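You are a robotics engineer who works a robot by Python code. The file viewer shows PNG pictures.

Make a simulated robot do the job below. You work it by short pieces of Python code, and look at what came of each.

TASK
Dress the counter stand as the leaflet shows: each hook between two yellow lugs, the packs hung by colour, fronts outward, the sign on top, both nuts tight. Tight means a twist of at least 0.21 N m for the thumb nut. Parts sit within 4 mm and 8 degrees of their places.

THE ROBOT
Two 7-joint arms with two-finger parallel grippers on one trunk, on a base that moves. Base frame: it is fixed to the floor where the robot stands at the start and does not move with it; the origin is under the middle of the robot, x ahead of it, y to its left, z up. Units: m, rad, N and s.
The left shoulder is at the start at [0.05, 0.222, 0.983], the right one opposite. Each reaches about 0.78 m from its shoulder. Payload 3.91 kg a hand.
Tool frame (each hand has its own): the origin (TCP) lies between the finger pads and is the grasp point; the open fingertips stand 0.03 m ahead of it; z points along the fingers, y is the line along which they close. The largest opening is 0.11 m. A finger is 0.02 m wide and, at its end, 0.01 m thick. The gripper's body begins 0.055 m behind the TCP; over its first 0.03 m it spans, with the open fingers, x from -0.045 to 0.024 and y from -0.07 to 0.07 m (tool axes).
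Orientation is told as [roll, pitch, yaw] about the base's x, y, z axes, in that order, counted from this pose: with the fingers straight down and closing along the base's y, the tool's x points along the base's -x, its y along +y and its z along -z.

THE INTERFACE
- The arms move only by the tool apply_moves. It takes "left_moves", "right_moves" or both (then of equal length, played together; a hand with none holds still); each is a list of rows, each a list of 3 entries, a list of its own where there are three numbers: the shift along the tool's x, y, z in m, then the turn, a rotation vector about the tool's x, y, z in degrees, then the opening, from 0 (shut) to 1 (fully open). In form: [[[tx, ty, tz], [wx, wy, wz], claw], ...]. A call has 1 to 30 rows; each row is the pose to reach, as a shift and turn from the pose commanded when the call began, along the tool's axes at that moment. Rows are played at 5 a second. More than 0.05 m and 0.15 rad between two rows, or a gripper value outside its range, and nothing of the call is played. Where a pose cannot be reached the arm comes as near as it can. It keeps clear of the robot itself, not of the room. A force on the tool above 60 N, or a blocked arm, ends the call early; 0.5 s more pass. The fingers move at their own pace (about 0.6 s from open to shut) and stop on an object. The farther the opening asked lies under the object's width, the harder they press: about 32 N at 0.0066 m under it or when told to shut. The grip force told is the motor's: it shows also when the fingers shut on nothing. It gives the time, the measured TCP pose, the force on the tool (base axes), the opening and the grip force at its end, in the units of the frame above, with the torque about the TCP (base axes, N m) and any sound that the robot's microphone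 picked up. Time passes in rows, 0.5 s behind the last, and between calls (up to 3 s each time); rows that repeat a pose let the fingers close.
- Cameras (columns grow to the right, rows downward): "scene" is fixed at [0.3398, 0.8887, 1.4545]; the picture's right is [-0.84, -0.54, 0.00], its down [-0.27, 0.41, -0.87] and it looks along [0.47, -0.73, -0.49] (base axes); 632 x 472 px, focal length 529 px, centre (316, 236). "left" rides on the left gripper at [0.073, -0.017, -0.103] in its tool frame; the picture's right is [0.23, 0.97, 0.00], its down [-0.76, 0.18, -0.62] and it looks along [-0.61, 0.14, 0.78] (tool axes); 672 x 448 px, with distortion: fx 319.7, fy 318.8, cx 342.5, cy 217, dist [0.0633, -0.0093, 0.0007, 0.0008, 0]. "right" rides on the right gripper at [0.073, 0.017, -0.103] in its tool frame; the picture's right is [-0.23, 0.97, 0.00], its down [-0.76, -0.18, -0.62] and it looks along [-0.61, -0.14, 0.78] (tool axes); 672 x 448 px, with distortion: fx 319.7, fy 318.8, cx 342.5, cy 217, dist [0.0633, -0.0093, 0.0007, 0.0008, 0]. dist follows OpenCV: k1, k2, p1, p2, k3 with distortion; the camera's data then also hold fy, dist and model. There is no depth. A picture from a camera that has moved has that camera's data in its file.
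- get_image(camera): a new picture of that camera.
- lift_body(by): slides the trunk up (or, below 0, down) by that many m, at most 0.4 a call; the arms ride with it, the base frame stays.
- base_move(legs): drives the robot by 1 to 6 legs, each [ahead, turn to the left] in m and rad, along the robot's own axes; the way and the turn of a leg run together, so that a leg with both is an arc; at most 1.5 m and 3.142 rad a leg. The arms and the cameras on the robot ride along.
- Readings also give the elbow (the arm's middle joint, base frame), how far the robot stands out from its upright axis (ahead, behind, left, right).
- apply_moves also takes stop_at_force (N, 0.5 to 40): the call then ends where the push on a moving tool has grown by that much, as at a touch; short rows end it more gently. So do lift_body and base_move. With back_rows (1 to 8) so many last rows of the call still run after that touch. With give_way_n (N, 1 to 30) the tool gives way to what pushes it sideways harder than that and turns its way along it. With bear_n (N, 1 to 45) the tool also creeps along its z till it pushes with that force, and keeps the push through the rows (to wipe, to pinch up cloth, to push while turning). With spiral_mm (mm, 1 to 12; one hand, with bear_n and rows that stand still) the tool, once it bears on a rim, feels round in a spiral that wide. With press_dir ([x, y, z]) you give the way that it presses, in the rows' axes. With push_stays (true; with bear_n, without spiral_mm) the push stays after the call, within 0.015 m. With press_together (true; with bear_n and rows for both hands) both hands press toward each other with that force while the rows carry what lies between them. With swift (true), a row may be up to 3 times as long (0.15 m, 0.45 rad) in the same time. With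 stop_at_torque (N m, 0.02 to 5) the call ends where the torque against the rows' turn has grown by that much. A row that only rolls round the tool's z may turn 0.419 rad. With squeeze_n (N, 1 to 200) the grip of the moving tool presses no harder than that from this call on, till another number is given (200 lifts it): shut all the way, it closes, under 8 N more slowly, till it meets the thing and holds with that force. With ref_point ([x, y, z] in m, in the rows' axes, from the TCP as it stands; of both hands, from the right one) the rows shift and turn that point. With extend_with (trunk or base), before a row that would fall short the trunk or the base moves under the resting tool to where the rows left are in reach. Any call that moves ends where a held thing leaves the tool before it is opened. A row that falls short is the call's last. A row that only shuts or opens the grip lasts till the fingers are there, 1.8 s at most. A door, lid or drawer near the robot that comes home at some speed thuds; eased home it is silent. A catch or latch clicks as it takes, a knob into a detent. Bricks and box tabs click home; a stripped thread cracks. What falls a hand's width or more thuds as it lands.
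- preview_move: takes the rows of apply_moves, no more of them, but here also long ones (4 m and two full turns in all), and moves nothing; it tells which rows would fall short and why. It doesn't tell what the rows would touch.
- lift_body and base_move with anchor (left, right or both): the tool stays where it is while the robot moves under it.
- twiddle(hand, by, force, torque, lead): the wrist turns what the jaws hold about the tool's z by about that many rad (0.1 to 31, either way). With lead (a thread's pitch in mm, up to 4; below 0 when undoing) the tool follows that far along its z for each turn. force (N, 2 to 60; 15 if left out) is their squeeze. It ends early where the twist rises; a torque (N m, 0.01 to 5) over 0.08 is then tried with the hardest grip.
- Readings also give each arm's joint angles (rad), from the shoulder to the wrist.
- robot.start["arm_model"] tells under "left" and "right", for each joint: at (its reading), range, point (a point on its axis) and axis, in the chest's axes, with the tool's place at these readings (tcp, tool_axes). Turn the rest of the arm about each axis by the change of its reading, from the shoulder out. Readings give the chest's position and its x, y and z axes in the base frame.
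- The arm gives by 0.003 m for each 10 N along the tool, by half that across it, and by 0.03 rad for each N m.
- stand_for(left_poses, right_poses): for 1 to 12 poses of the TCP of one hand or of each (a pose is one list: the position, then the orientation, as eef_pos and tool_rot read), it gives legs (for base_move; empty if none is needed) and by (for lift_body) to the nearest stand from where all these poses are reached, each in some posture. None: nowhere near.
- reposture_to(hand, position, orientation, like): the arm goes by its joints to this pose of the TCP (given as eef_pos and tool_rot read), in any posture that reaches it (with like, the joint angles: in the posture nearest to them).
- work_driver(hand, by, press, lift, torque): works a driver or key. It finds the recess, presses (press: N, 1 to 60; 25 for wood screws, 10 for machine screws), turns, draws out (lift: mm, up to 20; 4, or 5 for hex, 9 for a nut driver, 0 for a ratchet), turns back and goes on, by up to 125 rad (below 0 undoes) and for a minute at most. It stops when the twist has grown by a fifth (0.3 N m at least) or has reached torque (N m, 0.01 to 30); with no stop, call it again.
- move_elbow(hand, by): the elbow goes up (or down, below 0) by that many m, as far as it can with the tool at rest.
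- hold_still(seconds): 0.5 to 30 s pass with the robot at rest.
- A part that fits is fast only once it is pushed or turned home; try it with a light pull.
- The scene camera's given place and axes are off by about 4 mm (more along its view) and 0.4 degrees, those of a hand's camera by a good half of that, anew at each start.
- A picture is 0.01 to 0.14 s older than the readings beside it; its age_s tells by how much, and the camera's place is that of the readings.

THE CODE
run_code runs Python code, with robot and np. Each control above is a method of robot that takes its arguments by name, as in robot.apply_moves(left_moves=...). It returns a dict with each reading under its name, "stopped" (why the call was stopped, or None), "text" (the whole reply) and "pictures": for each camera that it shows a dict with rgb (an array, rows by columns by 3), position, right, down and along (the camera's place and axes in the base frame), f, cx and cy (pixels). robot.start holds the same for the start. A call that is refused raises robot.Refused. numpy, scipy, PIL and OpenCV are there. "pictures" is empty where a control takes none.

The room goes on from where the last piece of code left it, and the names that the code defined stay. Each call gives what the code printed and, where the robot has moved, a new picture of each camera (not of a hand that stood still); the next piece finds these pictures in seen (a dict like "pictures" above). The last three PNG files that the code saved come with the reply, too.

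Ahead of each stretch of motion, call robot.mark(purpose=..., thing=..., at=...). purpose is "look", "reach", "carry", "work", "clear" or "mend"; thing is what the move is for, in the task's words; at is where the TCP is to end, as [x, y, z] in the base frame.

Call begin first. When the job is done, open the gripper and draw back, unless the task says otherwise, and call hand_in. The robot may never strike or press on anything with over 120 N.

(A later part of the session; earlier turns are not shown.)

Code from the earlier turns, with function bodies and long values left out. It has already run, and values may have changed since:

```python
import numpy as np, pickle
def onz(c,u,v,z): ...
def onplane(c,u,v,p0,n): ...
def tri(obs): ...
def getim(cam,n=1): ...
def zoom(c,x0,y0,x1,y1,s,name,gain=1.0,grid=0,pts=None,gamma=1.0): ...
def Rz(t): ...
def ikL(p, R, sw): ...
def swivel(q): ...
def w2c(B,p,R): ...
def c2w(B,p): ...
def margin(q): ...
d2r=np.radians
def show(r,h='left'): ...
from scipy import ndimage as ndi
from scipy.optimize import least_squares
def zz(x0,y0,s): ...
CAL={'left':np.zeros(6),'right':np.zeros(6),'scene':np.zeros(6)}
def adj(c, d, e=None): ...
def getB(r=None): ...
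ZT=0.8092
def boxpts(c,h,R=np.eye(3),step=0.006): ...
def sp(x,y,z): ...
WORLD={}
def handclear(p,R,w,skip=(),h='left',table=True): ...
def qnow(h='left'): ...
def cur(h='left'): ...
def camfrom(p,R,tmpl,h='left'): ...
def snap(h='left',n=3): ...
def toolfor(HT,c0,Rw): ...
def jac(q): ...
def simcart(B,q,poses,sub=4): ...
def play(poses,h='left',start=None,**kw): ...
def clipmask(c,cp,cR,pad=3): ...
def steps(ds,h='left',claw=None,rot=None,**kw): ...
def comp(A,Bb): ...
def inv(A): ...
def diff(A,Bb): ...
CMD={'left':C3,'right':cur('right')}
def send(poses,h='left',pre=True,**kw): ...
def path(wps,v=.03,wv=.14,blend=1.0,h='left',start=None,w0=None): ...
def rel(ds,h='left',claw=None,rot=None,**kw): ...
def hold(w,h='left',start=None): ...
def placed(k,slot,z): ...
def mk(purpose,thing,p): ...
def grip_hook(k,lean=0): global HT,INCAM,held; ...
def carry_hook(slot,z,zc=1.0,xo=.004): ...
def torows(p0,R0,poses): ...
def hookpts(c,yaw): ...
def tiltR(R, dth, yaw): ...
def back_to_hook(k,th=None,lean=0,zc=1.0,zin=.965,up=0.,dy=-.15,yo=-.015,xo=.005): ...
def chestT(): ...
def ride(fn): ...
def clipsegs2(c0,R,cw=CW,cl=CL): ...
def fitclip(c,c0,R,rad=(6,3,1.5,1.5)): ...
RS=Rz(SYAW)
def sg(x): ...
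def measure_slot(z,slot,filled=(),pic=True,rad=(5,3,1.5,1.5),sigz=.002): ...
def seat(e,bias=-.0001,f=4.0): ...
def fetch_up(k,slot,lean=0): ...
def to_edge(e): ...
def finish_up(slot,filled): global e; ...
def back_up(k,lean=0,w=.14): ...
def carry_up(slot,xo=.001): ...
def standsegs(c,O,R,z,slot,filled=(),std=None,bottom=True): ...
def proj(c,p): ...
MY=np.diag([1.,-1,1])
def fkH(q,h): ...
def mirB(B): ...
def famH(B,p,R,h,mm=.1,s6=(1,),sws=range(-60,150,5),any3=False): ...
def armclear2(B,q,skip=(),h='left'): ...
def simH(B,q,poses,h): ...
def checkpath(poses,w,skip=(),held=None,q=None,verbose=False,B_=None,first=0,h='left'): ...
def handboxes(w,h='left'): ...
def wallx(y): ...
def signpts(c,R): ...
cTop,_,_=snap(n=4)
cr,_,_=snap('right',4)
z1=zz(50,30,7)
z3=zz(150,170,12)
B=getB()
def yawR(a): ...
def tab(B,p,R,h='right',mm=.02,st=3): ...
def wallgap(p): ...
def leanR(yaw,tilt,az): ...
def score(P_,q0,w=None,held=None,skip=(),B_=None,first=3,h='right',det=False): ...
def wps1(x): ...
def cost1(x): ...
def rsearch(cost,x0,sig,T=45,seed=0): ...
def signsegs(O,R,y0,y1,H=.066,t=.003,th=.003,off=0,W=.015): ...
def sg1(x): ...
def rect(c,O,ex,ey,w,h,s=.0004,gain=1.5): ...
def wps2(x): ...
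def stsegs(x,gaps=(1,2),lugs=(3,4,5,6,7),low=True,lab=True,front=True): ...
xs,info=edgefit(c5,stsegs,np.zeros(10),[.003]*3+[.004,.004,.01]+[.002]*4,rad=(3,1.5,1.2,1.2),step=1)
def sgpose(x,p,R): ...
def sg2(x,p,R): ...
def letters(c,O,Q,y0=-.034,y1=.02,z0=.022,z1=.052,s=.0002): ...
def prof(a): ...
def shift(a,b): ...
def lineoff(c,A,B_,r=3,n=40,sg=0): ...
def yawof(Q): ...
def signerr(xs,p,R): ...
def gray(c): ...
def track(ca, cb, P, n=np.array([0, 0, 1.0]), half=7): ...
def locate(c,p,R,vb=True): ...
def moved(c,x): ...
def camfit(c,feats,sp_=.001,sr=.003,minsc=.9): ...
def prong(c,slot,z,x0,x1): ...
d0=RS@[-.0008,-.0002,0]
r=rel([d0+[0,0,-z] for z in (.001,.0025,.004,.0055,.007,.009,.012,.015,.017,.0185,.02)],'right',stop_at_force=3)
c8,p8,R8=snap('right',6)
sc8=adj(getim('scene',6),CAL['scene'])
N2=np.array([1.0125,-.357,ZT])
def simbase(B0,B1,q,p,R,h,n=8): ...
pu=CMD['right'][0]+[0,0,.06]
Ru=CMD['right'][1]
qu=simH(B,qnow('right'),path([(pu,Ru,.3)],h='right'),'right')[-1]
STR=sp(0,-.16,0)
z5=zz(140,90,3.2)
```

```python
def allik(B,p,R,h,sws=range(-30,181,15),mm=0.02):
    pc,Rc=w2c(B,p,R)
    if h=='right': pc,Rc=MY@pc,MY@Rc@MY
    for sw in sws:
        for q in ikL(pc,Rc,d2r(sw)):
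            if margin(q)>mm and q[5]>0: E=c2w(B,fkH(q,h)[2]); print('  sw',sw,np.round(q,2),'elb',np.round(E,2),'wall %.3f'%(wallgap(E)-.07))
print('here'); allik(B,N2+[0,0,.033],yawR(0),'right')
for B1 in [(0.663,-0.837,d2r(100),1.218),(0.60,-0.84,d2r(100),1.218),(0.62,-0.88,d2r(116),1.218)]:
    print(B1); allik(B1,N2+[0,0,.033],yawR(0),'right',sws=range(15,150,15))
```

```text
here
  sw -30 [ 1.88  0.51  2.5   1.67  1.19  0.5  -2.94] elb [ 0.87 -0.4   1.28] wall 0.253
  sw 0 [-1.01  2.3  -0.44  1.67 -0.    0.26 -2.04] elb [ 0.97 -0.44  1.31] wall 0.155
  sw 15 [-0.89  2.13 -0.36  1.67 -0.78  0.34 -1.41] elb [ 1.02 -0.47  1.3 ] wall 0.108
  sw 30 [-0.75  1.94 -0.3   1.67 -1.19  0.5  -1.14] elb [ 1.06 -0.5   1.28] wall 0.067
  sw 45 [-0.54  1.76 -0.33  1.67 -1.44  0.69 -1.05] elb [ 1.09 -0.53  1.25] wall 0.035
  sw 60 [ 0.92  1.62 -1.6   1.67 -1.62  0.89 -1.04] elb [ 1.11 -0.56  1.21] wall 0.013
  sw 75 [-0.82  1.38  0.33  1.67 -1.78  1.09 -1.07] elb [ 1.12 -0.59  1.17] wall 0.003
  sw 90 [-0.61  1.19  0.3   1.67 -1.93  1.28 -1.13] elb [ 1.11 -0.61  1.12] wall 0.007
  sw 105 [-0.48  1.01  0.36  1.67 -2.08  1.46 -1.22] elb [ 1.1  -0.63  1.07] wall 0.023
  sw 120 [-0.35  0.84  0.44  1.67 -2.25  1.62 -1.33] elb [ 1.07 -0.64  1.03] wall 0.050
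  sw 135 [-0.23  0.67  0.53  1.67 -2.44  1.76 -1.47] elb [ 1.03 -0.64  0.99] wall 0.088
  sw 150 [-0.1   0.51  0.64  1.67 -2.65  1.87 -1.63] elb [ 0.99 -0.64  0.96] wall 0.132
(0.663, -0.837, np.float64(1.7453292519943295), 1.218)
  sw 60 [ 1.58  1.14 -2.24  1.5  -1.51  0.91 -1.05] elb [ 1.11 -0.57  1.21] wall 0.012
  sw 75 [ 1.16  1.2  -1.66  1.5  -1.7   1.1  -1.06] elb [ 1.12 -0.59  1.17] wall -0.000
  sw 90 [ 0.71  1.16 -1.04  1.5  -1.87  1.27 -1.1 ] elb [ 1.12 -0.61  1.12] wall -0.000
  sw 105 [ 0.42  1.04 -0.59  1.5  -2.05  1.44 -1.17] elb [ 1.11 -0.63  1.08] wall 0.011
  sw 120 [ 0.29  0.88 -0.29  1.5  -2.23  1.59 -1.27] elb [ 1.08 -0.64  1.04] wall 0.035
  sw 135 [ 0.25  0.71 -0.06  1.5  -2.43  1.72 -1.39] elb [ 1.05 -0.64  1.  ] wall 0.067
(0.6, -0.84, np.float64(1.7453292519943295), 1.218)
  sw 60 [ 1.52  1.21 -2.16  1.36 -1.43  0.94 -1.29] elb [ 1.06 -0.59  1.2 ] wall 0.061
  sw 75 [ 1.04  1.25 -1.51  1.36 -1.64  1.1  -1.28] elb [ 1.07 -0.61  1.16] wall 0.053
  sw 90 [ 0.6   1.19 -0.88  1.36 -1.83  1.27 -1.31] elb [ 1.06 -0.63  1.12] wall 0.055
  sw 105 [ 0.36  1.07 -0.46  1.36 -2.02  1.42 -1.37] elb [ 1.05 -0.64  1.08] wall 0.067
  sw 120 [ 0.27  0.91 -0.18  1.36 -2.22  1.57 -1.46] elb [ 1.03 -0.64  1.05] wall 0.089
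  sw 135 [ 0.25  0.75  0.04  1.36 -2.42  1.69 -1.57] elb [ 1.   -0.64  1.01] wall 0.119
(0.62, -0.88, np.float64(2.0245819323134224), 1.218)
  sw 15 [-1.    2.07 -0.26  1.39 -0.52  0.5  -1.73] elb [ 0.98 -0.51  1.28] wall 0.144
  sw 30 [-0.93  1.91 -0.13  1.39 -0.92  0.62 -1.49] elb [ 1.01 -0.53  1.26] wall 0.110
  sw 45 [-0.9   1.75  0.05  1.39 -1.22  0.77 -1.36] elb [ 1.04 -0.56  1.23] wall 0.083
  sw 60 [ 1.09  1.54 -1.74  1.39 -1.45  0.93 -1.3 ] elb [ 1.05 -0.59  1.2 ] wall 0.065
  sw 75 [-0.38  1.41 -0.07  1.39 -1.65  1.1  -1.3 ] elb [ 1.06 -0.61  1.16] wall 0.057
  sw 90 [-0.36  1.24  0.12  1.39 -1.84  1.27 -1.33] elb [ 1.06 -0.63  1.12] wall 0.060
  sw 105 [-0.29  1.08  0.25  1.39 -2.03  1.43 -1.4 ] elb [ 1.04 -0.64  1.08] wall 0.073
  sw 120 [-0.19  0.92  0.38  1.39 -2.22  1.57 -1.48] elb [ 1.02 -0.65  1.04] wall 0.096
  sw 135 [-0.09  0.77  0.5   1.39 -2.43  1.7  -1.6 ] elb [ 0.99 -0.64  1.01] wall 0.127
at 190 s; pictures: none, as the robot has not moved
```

```python
def iksw(B,p,R,h,sw,near):
    pc,Rc=w2c(B,p,R)
    if h=='right': pc,Rc=MY@pc,MY@Rc@MY
    o=[q for q in ikL(pc,Rc,d2r(sw)) if margin(q)>0.02 and q[5]>0]
    return min(o,key=lambda q:np.abs(q-near).sum()) if o else None
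def jshow(B,q0,q1,h,w=.05,n=12,skip=()):
    for t in np.linspace(0,1,n+1):
        q=q0*(1-t)+q1*t; f=fkH(q,h); p=c2w(B,f[0]); R=Rz(B[2])@f[1]
        print('  ',np.round(p,3),'tilt %.0f'%np.degrees(np.arccos(-R[2,2])),handclear(p,R,w,skip,h=h),armclear2(B,q,skip,h))
pa=pu+[.11,-.03,0]; qa=simH(B,qu,path([(pa,yawR(-70),.4)],h='right',start=(pu,Ru)),'right')[-1]; print(np.round(qa,2))
for yaw in(-30,):
  for sw in(125,):
    pb=N2+[-.005,-.005,.13]; qb=iksw(B,pb,yawR(yaw),'right',sw,qa); print(yaw,sw,np.round(qb,2)); jshow(B,qa,qb,'right')
for W in([.80,-.37,1.0],[.83,-.40,.97],[.8,-.33,.97]):
    P_=path([(pa,yawR(-70),.4),(np.array(W),yawR(-30),.45)],v=.035,h='right',start=(pu,Ru),w0=.3); s=score(P_,qu,first=0); print(W,{k:np.round(v,3).tolist() for k,v in s.items()},'sw',np.degrees(swivel(s['q'])))
    P2=path([(pb,yawR(-30),.45),(N2+[0,0,.033],yawR(-30),.45)],v=.035,h='right',start=P_[-1][:2],w0=.45)
    for sw in(None,110,125,140):
        q=s['q'] if sw is None else iksw(B,np.array(W),yawR(-30),'right',sw,s['q'])
        if q is None: continue
        s2=score(P2,q,first=0,skip=('nut2',)); print('    ',sw,np.round(q,2),'elbz %.3f'%c2w(B,fkH(q,'right')[2])[2],{k:np.round(v,3).tolist() for k,v in s2.items() if k in('ew','mm','q','ac')})
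```

```text
[ 2.15  0.98 -1.69  1.71 -1.19  1.88  0.87]
-30 125 [ 2.79  2.24 -2.51  1.86 -2.14  1.89 -0.73]
   [ 0.737 -0.342  1.222] tilt 0 (0.0755, 'sign', 'tip-') (0.1368, 'wall', 'elbow')
   [ 0.781 -0.323  1.216] tilt 3 (0.1067, 'Ha2', 'tip-') (0.1088, 'wall', 'elbow')
   [ 0.825 -0.309  1.208] tilt 5 (0.1242, 'Ha2', 'tip-') (0.0833, 'wall', 'elbow')
   [ 0.868 -0.301  1.196] tilt 7 (0.1517, 'Ha2', 'tip-') (0.0607, 'wall', 'elbow')
   [ 0.908 -0.298  1.179] tilt 8 (0.1234, 'leaf', 'tip+') (0.0415, 'wall', 'elbow')
   [ 0.944 -0.299  1.158] tilt 9 (0.0835, 'leaf', 'tip+') (0.0259, 'wall', 'elbow')
   [ 0.975 -0.304  1.133] tilt 9 (0.0485, 'leaf', 'tip+') (0.0143, 'wall', 'elbow')
   [ 1.    -0.312  1.105] tilt 8 (0.0221, 'leaf', 'tip+') (0.0071, 'wall', 'elbow')
   [ 1.018 -0.321  1.073] tilt 7 (0.021, 'leaf', 'fin+') (0.0043, 'wall', 'elbow')
   [ 1.027 -0.332  1.04 ] tilt 5 (0.0273, 'leaf', 'housing') (0.006, 'wall', 'elbow')
   [ 1.029 -0.342  1.006] tilt 4 (0.0228, 'leaf', 'housing') (0.0124, 'wall', 'elbow')
   [ 1.022 -0.353  0.972] tilt 2 (0.0307, 'leaf', 'housing') (0.0231, 'wall', 'elbow')
   [ 1.008 -0.362  0.939] tilt 0 (0.0383, 'leaf', 'housing') (0.0382, 'wall', 'elbow')
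[0.8, -0.37, 1.0] {'ew': 0.064, 'hc': 0.015, 'ac': 0.096, 'oc': 9, 'mm': 0.148, 'er': 0.0, 'dq': 0.12, 'n': 10, 'q': [1.784, 1.327, -1.902, 2.088, -1.588, 1.438, 0.158]} sw 83.76070434715643
     None [ 1.78  1.33 -1.9   2.09 -1.59  1.44  0.16] elbz 1.231 {'ew': -0.008, 'ac': 0.046, 'mm': 0.329, 'q': [1.601, 1.632, -2.236, 1.679, -1.653, 0.94, -0.521]}
     110 [ 0.57  1.16 -0.5   2.09 -1.82  1.83  0.1 ] elbz 1.121 {'ew': 0.015, 'ac': 0.046, 'mm': 0.301, 'q': [0.146, 1.634, -0.86, 1.679, -1.582, 0.855, -0.516]}
[0.83, -0.4, 0.97] {'ew': 0.037, 'hc': 0.018, 'ac': 0.103, 'oc': 9, 'mm': 0.149, 'er': 0.0, 'dq': 0.111, 'n': 12, 'q': [1.747, 1.466, -1.97, 2.202, -1.689, 1.38, 0.148]} sw 82.87186249799508
     None [ 1.75  1.47 -1.97  2.2  -1.69  1.38  0.15] elbz 1.219 {'ew': -0.009, 'ac': 0.046, 'mm': 0.322, 'q': [1.609, 1.632, -2.244, 1.679, -1.653, 0.94, -0.521]}
     110 [ 0.12  1.17 -0.14  2.2  -1.9   1.79  0.05] elbz 1.103 {'ew': 0.011, 'ac': 0.046, 'mm': 0.283, 'q': [-0.482, 1.029, 0.355, 1.679, -2.067, 1.45, -0.682]}
[0.8, -0.33, 0.97] {'ew': 0.082, 'hc': 0.018, 'ac': 0.075, 'oc': 9, 'mm': 0.148, 'er': 0.0, 'dq': 0.119, 'n': 11, 'q': [1.711, 1.246, -1.926, 1.906, -1.602, 1.346, 0.059]} sw 80.25923901577526
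     None [ 1.71  1.25 -1.93  1.91 -1.6   1.35  0.06] elbz 1.227 {'ew': -0.007, 'ac': 0.046, 'mm': 0.355, 'q': [1.573, 1.63, -2.211, 1.679, -1.651, 0.938, -0.521]}
     110 [ 0.63  1.1  -0.6   1.91 -1.9   1.76 -0.02] elbz 1.111 {'ew': 0.014, 'ac': 0.046, 'mm': 0.33, 'q': [0.175, 1.633, -0.887, 1.679, -1.584, 0.857, -0.516]}
     125 [ 0.46  0.91 -0.3   1.91 -2.08  1.96 -0.11] elbz 1.059 {'ew': 0.017, 'ac': 0.046, 'mm': 0.101, 'q': [-0.441, 0.972, 0.378, 1.679, -2.119, 1.505, -0.714]}
at 190 s; pictures: none, as the robot has not moved
```

```python
def trip(hd,yaw,yaw2,W,vb=False):
    B1=(B[0],B[1],d2r(hd),B[3])
    P1=path([(pu,Ru,.3),(pu+[.10,-.02,-.002],yawR(-92.7+(yaw+92.7)*.3),.4),(np.array(W),yawR(yaw),.45)],v=.035,h='right',w0=.2); s1=score(P1,qnow('right'),first=0,skip=('sign',))
    q1=simbase(B,B1,s1['q'],np.array(W),yawR(yaw),'right')
    P2=path([(N2+[-.005,-.005,.12],yawR(yaw),.45),(N2+[0,0,.033],yawR(yaw),.45)],v=.03,h='right',w0=.45,start=P1[-1][:2]); s2=score(P2,q1,skip=('nut2',),first=0,B_=B1)
    P3=path([(N2+[-.015,-.005,.07],yawR(yaw),.25),(np.array([.82,-.40,1.0]),yawR((yaw+yaw2)/2),.25),(np.array([.735,-.43,1.17]),yawR(yaw2),.25),(STR+[.015,0,1.185],yawR(yaw2),.25),(STR+[0,0,1.15],yawR(yaw2),.25)],v=.035,h='right',w0=.25,start=P2[-1][:2]); s3=score(P3,s2['q'],skip=('nut2',),first=0,B_=B1)
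    print(hd,yaw,yaw2,W); 
    for a in(s1,s2,s3): print('    ',{k:np.round(v,3).tolist() for k,v in a.items() if k in('ew','hc','mm','q','dq','er')})
    if vb: checkpath(P3,None,q=s2['q'],B_=B1,h='right',verbose=True,skip=('nut2',))
for hd in(126,130,134): trip(hd,0,0,[.86,-.35,1.03])
trip(130,20,60,[.83,-.35,1.03],True)
```

```text
126 0 0 [0.86, -0.35, 1.03]
     {'ew': 0.034, 'hc': 0.06, 'mm': 0.152, 'er': 0.0, 'dq': 0.173, 'q': [1.843, 1.484, -1.843, 2.018, -1.55, 1.56, -0.589]}
     {'ew': 0.012, 'hc': 0.042, 'mm': 0.224, 'er': 0.0, 'dq': 0.129, 'q': [1.837, 2.022, -2.342, 1.725, -1.789, 1.071, -1.139]}
     {'ew': 0.015, 'hc': 0.007, 'mm': 0.147, 'er': 0.0, 'dq': 0.127, 'q': [2.073, 0.963, -1.709, 2.102, -1.186, 1.665, 0.195]}
130 0 0 [0.86, -0.35, 1.03]
     {'ew': 0.034, 'hc': 0.06, 'mm': 0.152, 'er': 0.0, 'dq': 0.173, 'q': [1.843, 1.484, -1.843, 2.018, -1.55, 1.56, -0.589]}
     {'ew': 0.023, 'hc': 0.042, 'mm': 0.261, 'er': 0.0, 'dq': 0.119, 'q': [1.895, 2.188, -2.305, 1.731, -1.851, 1.151, -1.201]}
     {'ew': 0.026, 'hc': 0.007, 'mm': 0.09, 'er': 0.0, 'dq': 0.13, 'q': [2.073, 1.067, -1.686, 2.161, -1.188, 1.706, 0.233]}
134 0 0 [0.86, -0.35, 1.03]
     {'ew': 0.034, 'hc': 0.06, 'mm': 0.152, 'er': 0.0, 'dq': 0.173, 'q': [1.843, 1.484, -1.843, 2.018, -1.55, 1.56, -0.589]}
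     {'ew': 0.036, 'hc': 0.042, 'mm': 0.187, 'er': 0.0, 'dq': 0.105, 'q': [1.93, 2.338, -2.248, 1.729, -1.899, 1.218, -1.268]}
     {'ew': 0.039, 'hc': 0.007, 'mm': 0.026, 'er': 0.0, 'dq': 0.132, 'q': [2.057, 1.173, -1.641, 2.217, -1.189, 1.757, 0.27]}
130 20 60 [0.83, -0.35, 1.03]
     {'ew': 0.05, 'hc': 0.049, 'mm': 0.142, 'er': 0.0, 'dq': 0.161, 'q': [1.806, 1.396, -1.814, 2.02, -1.54, 1.542, -0.851]}
     {'ew': 0.022, 'hc': 0.038, 'mm': 0.268, 'er': 0.0, 'dq': 0.12, 'q': [1.847, 2.164, -2.298, 1.731, -1.824, 1.115, -1.539]}
     {'ew': 0.025, 'hc': 0.008, 'mm': 0.082, 'er': 0.0, 'dq': 0.129, 'q': [2.007, 1.07, -1.609, 2.161, -1.203, 1.737, -0.802]}
0 [ 0.996 -0.362  0.871] [ 1.8   2.19 -2.19  1.84 -1.83  1.2  -1.49] sw80 (0.0408, 'leaf', 'housing') (0.0241, 'wall', 'elbow') (9,)
1 [ 0.974 -0.367  0.895] [ 1.78  2.2  -2.12  1.95 -1.83  1.27 -1.44] sw83 (0.0457, 'leaf', 'housing') (0.0228, 'wall', 'elbow') (9,)
2 [ 0.946 -0.373  0.914] [ 1.77  2.19 -2.07  2.06 -1.83  1.33 -1.39] sw85 (0.062, 'leaf', 'housing') (0.0234, 'wall', 'elbow') (9,)
3 [ 0.918 -0.379  0.934] [ 1.77  2.16 -2.03  2.15 -1.82  1.39 -1.34] sw87 (0.0845, 'leaf', 'box') (0.0246, 'wall', 'elbow') (9,)
4 [ 0.889 -0.385  0.953] [ 1.78  2.12 -1.98  2.23 -1.8   1.45 -1.29] sw89 (0.091, 'Ha3', 'cam') (0.0275, 'wall', 'elbow') (9,)
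5 [ 0.861 -0.391  0.972] [ 1.79  2.06 -1.95  2.3  -1.77  1.51 -1.23] sw91 (0.0706, 'Ha3', 'cam') (0.0326, 'wall', 'elbow') (9,)
6 [ 0.834 -0.397  0.992] [ 1.82  1.99 -1.9   2.35 -1.72  1.57 -1.16] sw93 (0.0593, 'Ha3', 'cam') (0.0402, 'wall', 'elbow') (9,)
7 [ 0.813 -0.403  1.017] [ 1.86  1.92 -1.85  2.39 -1.64  1.64 -1.12] sw95 (0.0585, 'Ha3', 'cam') (0.0489, 'wall', 'elbow') (9,)
8 [ 0.796 -0.408  1.047] [ 1.91  1.85 -1.77  2.41 -1.54  1.72 -1.1 ] sw98 (0.0442, 'Ha3', 'housing') (0.0584, 'wall', 'elbow') (9,)
9 [ 0.781 -0.414  1.078] [ 1.96  1.77 -1.7   2.41 -1.43  1.8  -1.07] sw100 (0.0533, 'Ha3', 'housing') (0.0706, 'wall', 'elbow') (9,)
10 [ 0.766 -0.419  1.108] [ 2.01  1.68 -1.64  2.39 -1.32  1.86 -1.04] sw101 (0.0458, 'Ha3', 'fin+') (0.0858, 'wall', 'elbow') (9,)
11 [ 0.751 -0.424  1.139] [ 2.07  1.58 -1.58  2.36 -1.22  1.91 -1.01] sw102 (0.0468, 'Ha3', 'tip+') (0.1038, 'wall', 'elbow') (9,)
12 [ 0.73  -0.429  1.162] [ 2.1   1.46 -1.55  2.31 -1.14  1.92 -0.97] sw102 (0.0519, 'Ha3', 'tip+') (0.1258, 'wall', 'elbow') (9,)
13 [ 0.701 -0.431  1.175] [ 2.1   1.34 -1.55  2.26 -1.11  1.9  -0.92] sw99 (0.051, 'sign', 'tip+') (0.1534, 'wall', 'elbow') (9,)
14 [ 0.668 -0.432  1.18 ] [ 2.09  1.21 -1.56  2.2  -1.11  1.86 -0.86] sw95 (0.0243, 'sign', 'fin+') (0.1544, 'sign', 'fore') (9,)
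15 [ 0.64  -0.432  1.173] [ 2.06  1.12 -1.58  2.16 -1.14  1.81 -0.82] sw92 (0.0129, 'sign', 'fin+') (0.1411, 'sign', 'fore') (9,)
16 [ 0.621 -0.433  1.15 ] [ 2.01  1.07 -1.61  2.16 -1.2   1.74 -0.8 ] sw89 (0.008, 'sign', 'tip+') (0.1174, 'sign', 'fore') (9,)
rows 17 hand (0.008, 'sign', 'tip+', 16) arm (0.0228, 'wall', 'elbow', 1) held (9,) margin 0.08 short 0.000 end sw 89 [ 2.01  1.07 -1.61  2.16 -1.2   1.74 -0.8 ]
at 190 s; pictures: none, as the robot has not moved
```

```python
W=np.array([.85,-.35,1.03])
mk('clear','sign',pu)
P1=hold(.2,'right')+path([(pu+[0,0,.006],Ru,.25),(pu+[.10,-.02,0],yawR(-65),.4),(W,yawR(0),.45)],v=[.025,.035,.035],h='right',w0=.2,blend=.6)
qs=checkpath(P1,None,h='right',verbose=False,first=3); print([(np.round(p-CMD['right'][0],3).tolist()) for p,_,_ in P1[:6]])
r=send(P1[:5],'right') if False else None
r=send(P1,'right'); show(r,'right')
mk('reach','thumb nut',N2+[0,0,.033])
keep=CMD['right']
r=ride(lambda: robot.base_move(legs=[[0,float(d2r(132)-getB()[2])]],anchor='right')); show(r,'right'); print(getB(),r['stands out'])
CMD['right']=(cur('right')[0]+[0,0,.002],cur('right')[1]); print(keep[0],CMD['right'][0])
```

```text
rows 16 hand (0.0215, 'sign', 'tip-', 3) arm (0.0368, 'wall', 'elbow', 15) held (9,) margin 0.14 short 0.000 end sw 88 [ 1.84  1.46 -1.84  2.02 -1.55  1.55 -0.56]
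[[0.0, 0.0, 0.0], [0.0, 0.0, 0.024], [0.0, 0.0, 0.047], [0.008, -0.002, 0.063], [0.033, -0.007, 0.064], [0.061, -0.012, 0.062]]
stop None | pos [0.8492, -0.3472, 1.0278] rot [0.001, 0.0, 0.007] F [-0.1, -0.3, -0.5] T [0.0, 0.02, 0.0] w 0.0494 0.0 q [1.784, 1.457, -1.792, 2.014, -1.555, 1.55, -0.574] elb [1.0852, -0.5208, 1.2239]
    right joints allow a turn about the tool's z of : [3.491, -2.443]
left cmd vs read (array([3.2, 0.3, 2. ]), array([-0.1, -0.5,  2.7]))
right cmd vs read (array([143.1, -29.7,   2. ]), array([   0.4,   -3. , -273.8]))
stop None | pos [0.849, -0.3475, 1.029] rot [0.0, -0.003, 0.01] F [0.7, 0.8, -0.6] T [-0.01, 0.0, 0.02] w 0.0494 0.1 q [1.841, 1.976, -1.744, 2.173, -1.618, 1.696, -0.642] elb [1.0661, -0.5326, 1.1832]
(0.6639, -0.8376, np.float64(2.305759421472428), 1.2131) [0.432, 0.293, 0.49, 0.558]
[ 0.85 -0.35  1.03] [ 0.849  -0.3475  1.031 ]
at 198 s; pictures: scene, right, left
```

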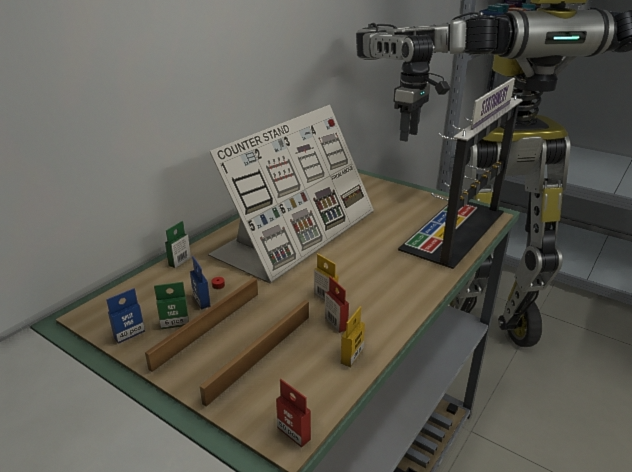

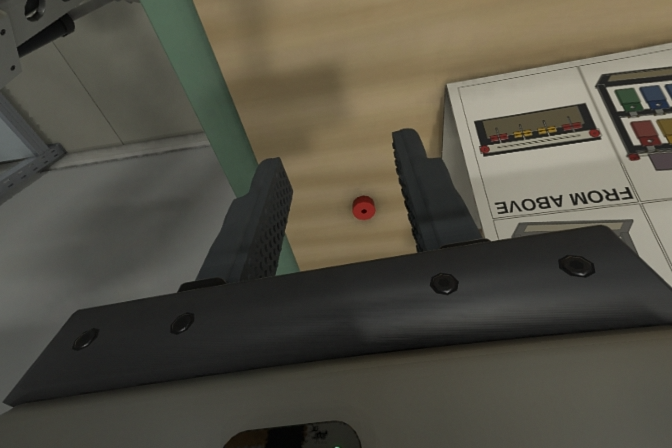

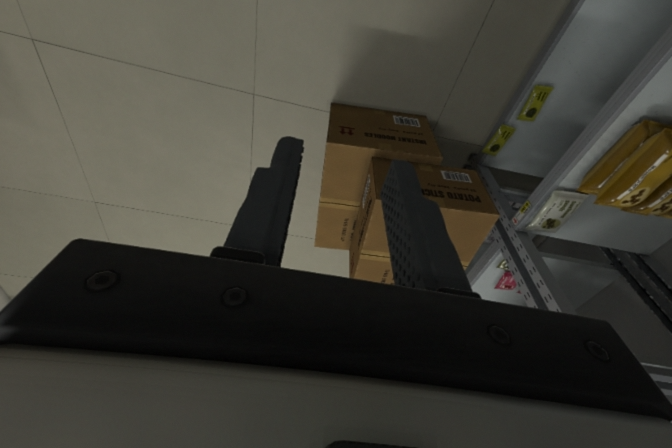

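```python
B=getB()
c9,p9,R9=snap('right',6)
zoom(c9,345,190,385,230,20,'s1.png',gain=1.5)
def tcam(c,h='right'): return camfrom(np.zeros(3),np.eye(3),c,h)
ct=tcam(cr)
for u,y in[((247,260),-.055),((305,360),-.055),((1043,85),.055),((1042,212),.055)]:
    print(np.round(onplane(ct,*z5(*u),[0,y,0],[0,1,0])*1000,1))
def fsegs(x,w,sides=(-1,1)):
    # inner faces of the fingers: both long edges and the tip
    o=[]
    for s in sides:
        y=s*(w/2+x[3])+x[1]
        o+=[(np.array([x[0]-x[4],y,-.012]),np.array([x[0]-x[4],y,.026]),0),(np.array([x[0]-.007,y,.03+x[2]]),np.array([x[0]+.007,y,.03+x[2]]),0)]
    return o
zoom(c9,235,120,440,270,6,'s2.png',gain=2.5,gamma=.8)
cl,_,_=snap('left',6); zoom(cl,240,120,445,290,6,'s3.png',gain=2.8,gamma=.8)
```

```text
[ 10.8 -55.   26.3]
[ -7.7 -55.   26.8]
[11.9 55.  23.9]
[-6.  55.  23.7]
at 198 s; pictures: s1.png, s2.png, s3.png
```

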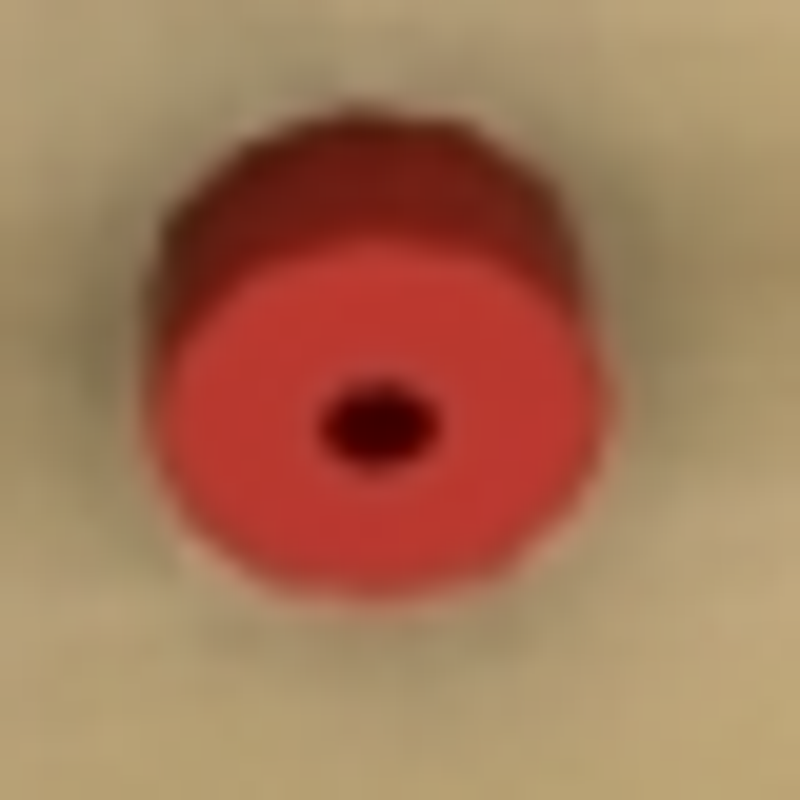

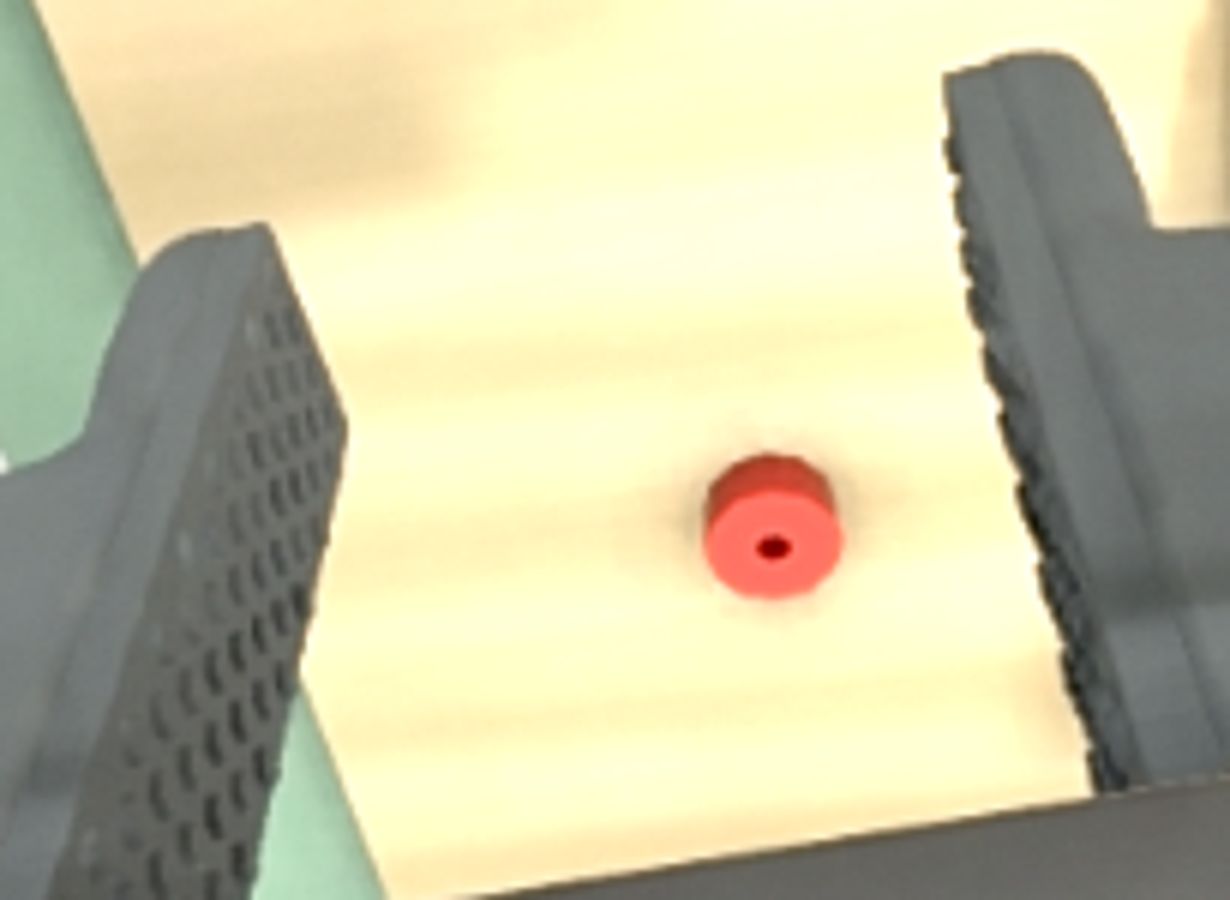

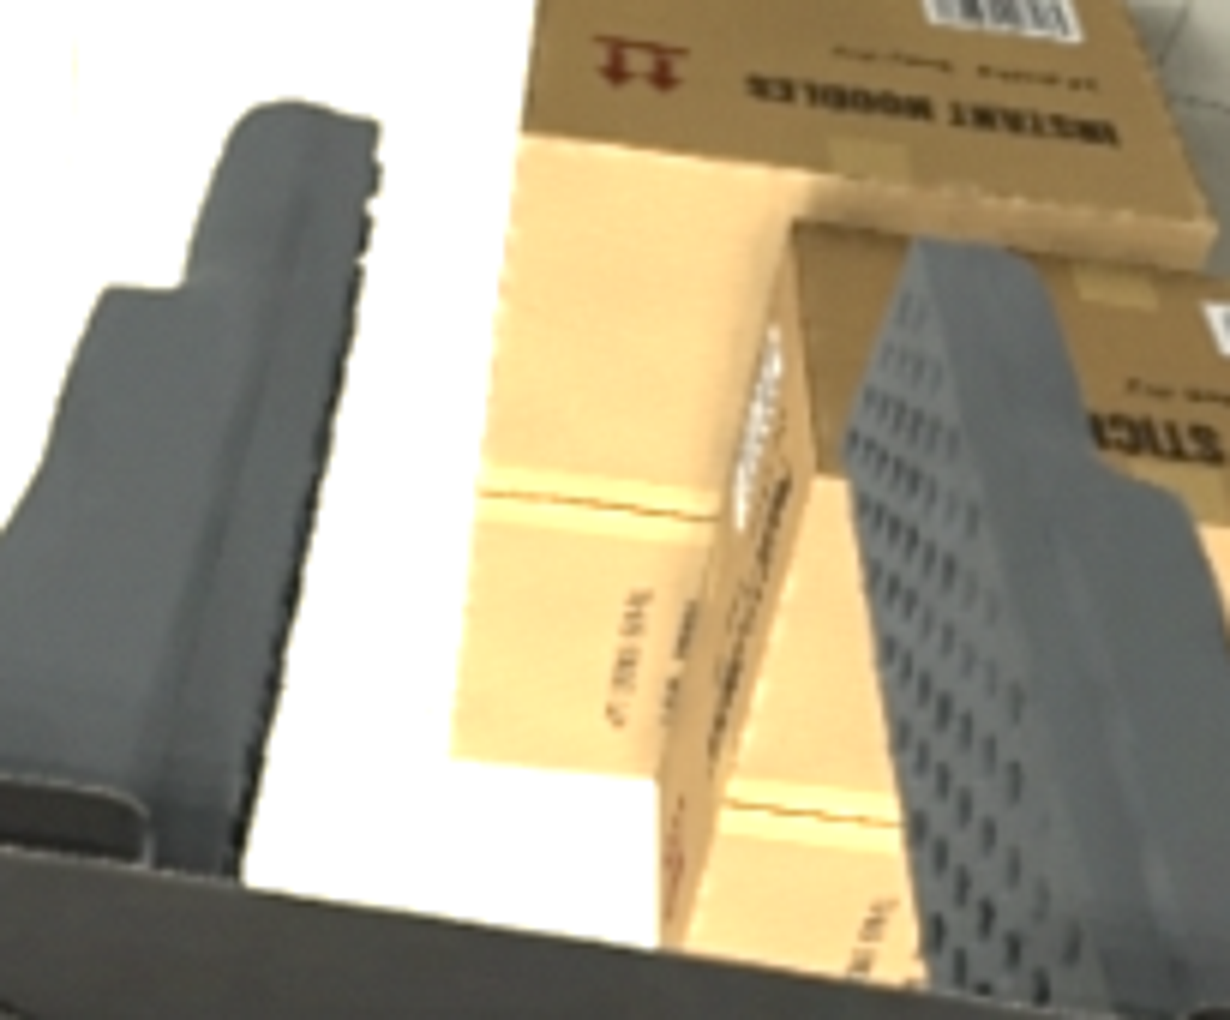

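```python
z6=zz(235,120,6); z7=zz(240,120,6); ctl=tcam(cl,'left')
obsF=[('r',.1101,z5(247,258),1,-1),('r',.1101,z5(306,360),-1,-1),('r',.1101,z5(1042,84),1,1),('r',.1101,z5(1041,214),-1,1),
      ('r',.0494,z6(267,222),1,-1),('r',.0494,z6(349,420),-1,-1),('r',.0494,z6(943,74),1,1),
      ('l',.0387,z7(916,236),1,1),('l',.0387,z7(840,448),-1,1),('l',.0387,z7(380,122),1,-1)]
def resF(x):
    o=[]
    for h_,w,u,sx,sy in obsF:
        P=np.array([sx*x[0],sy*(w/2+x[1]),x[2]])+(x[3:6] if h_=='r' else x[6:9]); o.append((proj(ct if h_=='r' else ctl,P)-u)/.3)
    return np.concatenate(o+[x[3:6]/.0015,x[6:9]/.0006,[(x[2]-.03)/.001]])
s=least_squares(resF,[.01,0,.03,0,0,0,0,0,0],x_scale=.001); print(np.round(s.x*1000,2),np.round(np.sqrt(np.diag(np.linalg.inv(s.jac.T@s.jac)))*1000,2),np.round(s.fun[:20]*.3,1))
z8=zz(345,190,20)
print(tri([(c9,*z8(378,424)),(cr,*z1(750,362)),(cTop,*z3(797,275))]))
for z in(.824,.825,.826): print(z,np.round(onz(c9,*z8(378,424),z),4))
pt=onz(c9,*z8(378,424),.825); print('dia',np.linalg.norm(onz(c9,*z8(152,425),.825)-onz(c9,*z8(612,415),.825)),'hole',np.linalg.norm(onz(c9,*z8(318,428),.825)-onz(c9,*z8(440,420),.825)))
a=onz(c9,*z8(375,238),.825); d=(a-c9['position'])[:2]; print('near bottom edge',onplane(c9,*z8(365,106),a,[*d,0]))
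```

```text
[ 9.6   1.02 28.37  0.59  0.14  0.21 -0.03 -0.53 -0.62] [0.06 0.11 0.65 0.18 0.06 0.57 0.34 0.12 0.52] [ 0.3 -0.3  0.   0.3 -0.1 -0.6 -0.2 -0.6 -0.   0.1  0.1  1.3 -0.   0.   0.1  0.3  0.1 -0.8 -0.1  0.5]
(array([ 1.0133, -0.3567,  0.825 ]), [array([-0.7, -0.4]), array([0.3, 0. ]), array([0.3, 0.6])])
0.824 [ 1.0149 -0.3561  0.824 ]
0.825 [ 1.0141 -0.356   0.825 ]
0.826 [ 1.0134 -0.356   0.826 ]
dia 0.027789744160455442 hole 0.007379301189615572
near bottom edge [ 1.0004 -0.3536  0.8114]
at 198 s; pictures: none, as the robot has not moved
```

```python
N2=np.array([1.0135,-.3562,ZT]); Rn=yawR(0)
P_=path([(N2+[-.012,0,.10],Rn,.42),(N2+[0,0,.062],Rn,.40)],v=[.033,.02],h='right'); print({k:np.round(v,3).tolist() for k,v in score(P_,qnow('right'),first=0,skip=('nut2',)).items()})
r=send(P_,'right'); show(r,'right')
c10,p10,R10=snap('right',6); print(p10,CMD['right'][0])
def nuthole(c,P,rad=14):
    u=proj(c,P); a=np.asarray(c['rgb'],float); x0,y0=int(u[0])-rad,int(u[1])-rad; w=a[y0:y0+2*rad+1,x0:x0+2*rad+1,0]
    lvl=np.median(w); dk=np.clip(lvl*.6-w,0,None); lab,n=ndi.label(dk>0); yy,xx=np.mgrid[:w.shape[0],:w.shape[1]]
    k=min(range(1,n+1),key=lambda k:np.hypot(xx[lab==k].mean()-rad,yy[lab==k].mean()-rad)-.02*(lab==k).sum()); m=lab==k
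    wt=np.clip((lvl-w)/(lvl*.5),0,1)*ndi.binary_dilation(m,iterations=2); wt[wt<.3]=0
    return np.array([x0+(xx*wt).sum()/wt.sum(),y0+(yy*wt).sum()/wt.sum()])
u=nuthole(c10,N2+[0,0,.016]); print(u,np.round(onz(c10,*u,.825),4),tri([(c10,*u),(c9,*z8(378,424))]))
zoom(c10,260,60,420,200,6,'s1.png',gain=1.5,pts=[u])
```

```text
{'ew': 0.03, 'hc': 0.037, 'ac': 0.046, 'oc': 9, 'mm': 0.288, 'er': 0.0, 'dq': 0.093, 'n': 8, 'q': [1.82, 2.269, -2.142, 1.791, -1.821, 1.243, -1.227]}
stop None | pos [1.0143, -0.3554, 0.8672] rot [-0.002, -0.005, 0.004] F [-0.4, 0.2, -0.4] T [0.02, -0.02, -0.01] w 0.0434 0.1 q [1.805, 2.257, -2.159, 1.784, -1.819, 1.213, -1.222] elb [1.0868, -0.6145, 1.1635]
    right joints allow a turn about the tool's z of : [4.363, -1.745]
[ 1.0138 -0.356   0.8667] [ 1.0135 -0.3562  0.8712]
[338.2613 151.2731] [ 1.0139 -0.3564  0.825 ] (array([ 1.0134, -0.3561,  0.826 ]), [array([ 0.3, -0.1]), array([-0.1,  0.1])])
at 200 s; pictures: scene, right, s1.png
```

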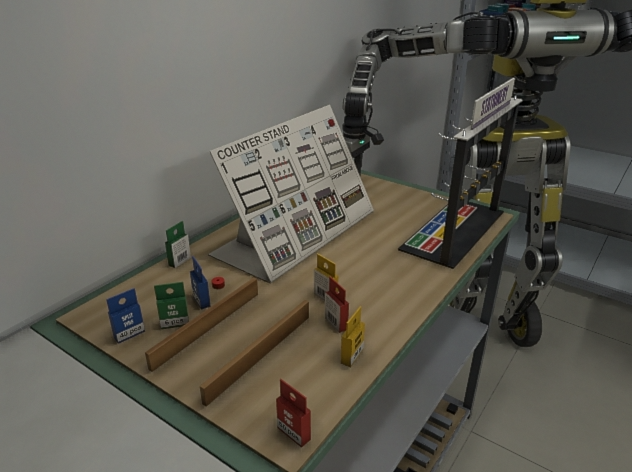

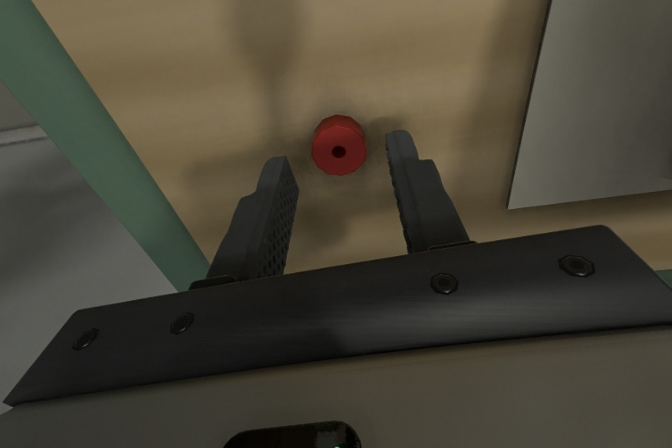

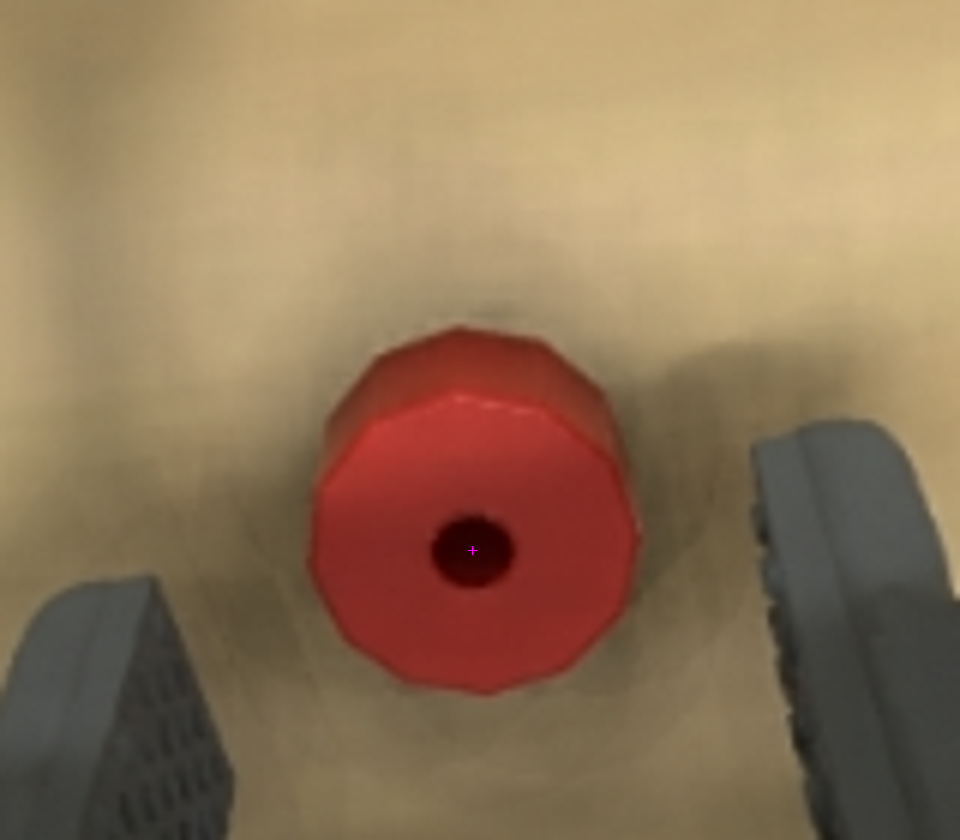

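```python
r=rel([[.0002,-.0002,-.012],[.0003,-.0003,-.021],[.0003,-.0003,-.0245],[.0003,-.0003,-.0245]],'right',claw=[.38,.34,.32,0]); show(r,'right')
c11,p11,R11=snap('right',6); print(p11,CMD['right'][0])
u=nuthole(c11,N2+[0,0,.016]); ph=onz(c11,*u,.8255); print(u,np.round(ph,4),'in tool',np.round((ph-p11)@R11*1000,1))
zoom(c11,270,100,410,230,7,'s1.png',gain=1.8,pts=[u])
```

```text
stop None | pos [1.0141, -0.3563, 0.8441] rot [-0.002, -0.005, 0.004] F [0.0, -0.3, -0.1] T [-0.04, 0.02, -0.01] w 0.0264 31.8 q [1.843, 2.238, -2.246, 1.742, -1.84, 1.157, -1.22] elb [1.0841, -0.6077, 1.1565]
    right joints allow a turn about the tool's z of : [4.363, -1.745]
[ 1.0138 -0.3568  0.8435] [ 1.0138 -0.3565  0.8467]
[339.7064 176.0399] [ 1.0137 -0.3564  0.8255] in tool [ 0.1  0.4 18. ]
at 201 s; pictures: scene, right, s1.png
```

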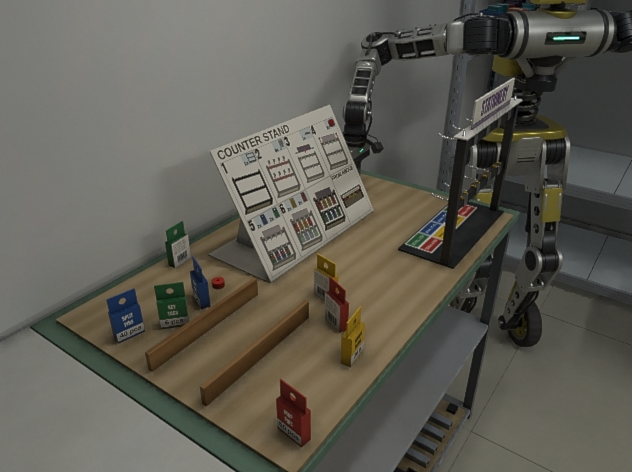

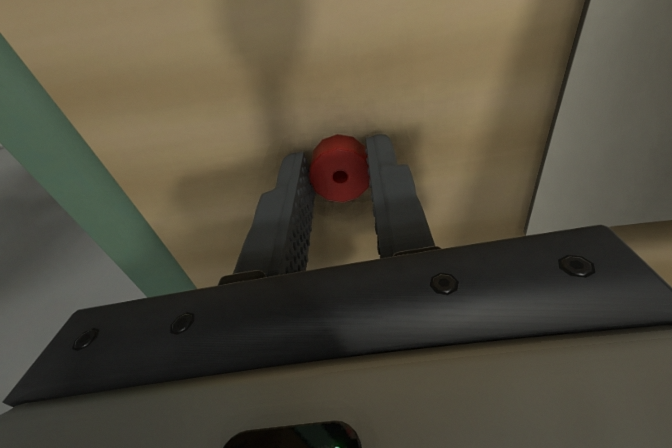

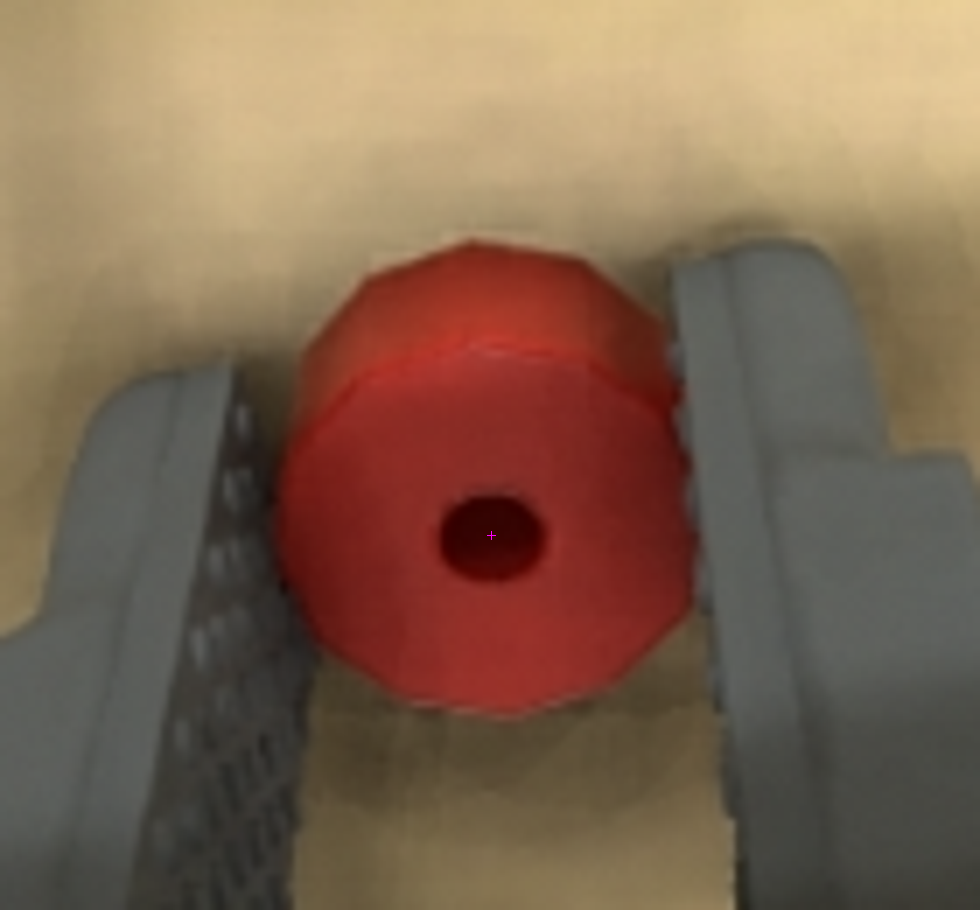

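```python
NUT=np.array([.0001,.0003,.0342])  # the nut's bottom middle in the tool frame
STR=sp(0,-.16,0)
P_=path([(N2+[-.012,-.004,.075],Rn,0),(np.array([.83,-.40,1.0]),Rn,0),(np.array([.745,-.43,1.165]),Rn,0),(STR+[.04,0,1.192],Rn,0),(STR+[0,0,1.189],Rn,0)],v=[.025,.035,.035,.03,.02],h='right')
qs=checkpath(P_,.027,h='right',skip=('nut2',),held=boxpts([0,0,.026],[.014,.014,.008]),first=2); print({k:np.round(v,3).tolist() for k,v in score(P_,qnow('right'),w=.027,first=0,skip=('nut2',)).items()})
mk('carry','thumb nut',STR+[0,0,1.155])
r=send(P_,'right'); show(r,'right'); WORLD.pop('nut2',None)
c12,p12,R12=snap('right',8); print(p12,CMD['right'][0])
zoom(c12,250,60,430,230,6,'s1.png',gain=1.3,pts=proj(c12,np.array([STR+[0,0,1.112],STR+[0,0,1.1225]])))
```

```text
rows 18 hand (0.0124, 'sign', 'fin+', 17) arm (0.0278, 'wall', 'elbow', 2) held (0.025, 'sign', 16) margin 0.02 short 0.000 end sw 94 [ 2.04  1.08 -1.49  2.1  -1.11  1.87  0.27]
{'ew': 0.03, 'hc': 0.012, 'ac': 0.05, 'oc': 9, 'mm': 0.025, 'er': 0.0, 'dq': 0.121, 'n': 18, 'q': [2.043, 1.081, -1.495, 2.103, -1.113, 1.87, 0.266]}
stop None | pos [0.6221, -0.4327, 1.186] rot [0.001, -0.007, 0.003] F [0.1, 0.6, -0.1] T [0.01, -0.01, 0.02] w 0.0264 31.9 q [2.037, 1.08, -1.497, 2.114, -1.115, 1.866, 0.271] elb [0.8895, -0.3769, 1.2848]
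    right joints allow a turn about the tool's z of : [2.793, -3.316]
[ 0.6217 -0.4338  1.1858] [ 0.6214 -0.4327  1.189 ]
at 205 s; pictures: scene, right, s1.png
```

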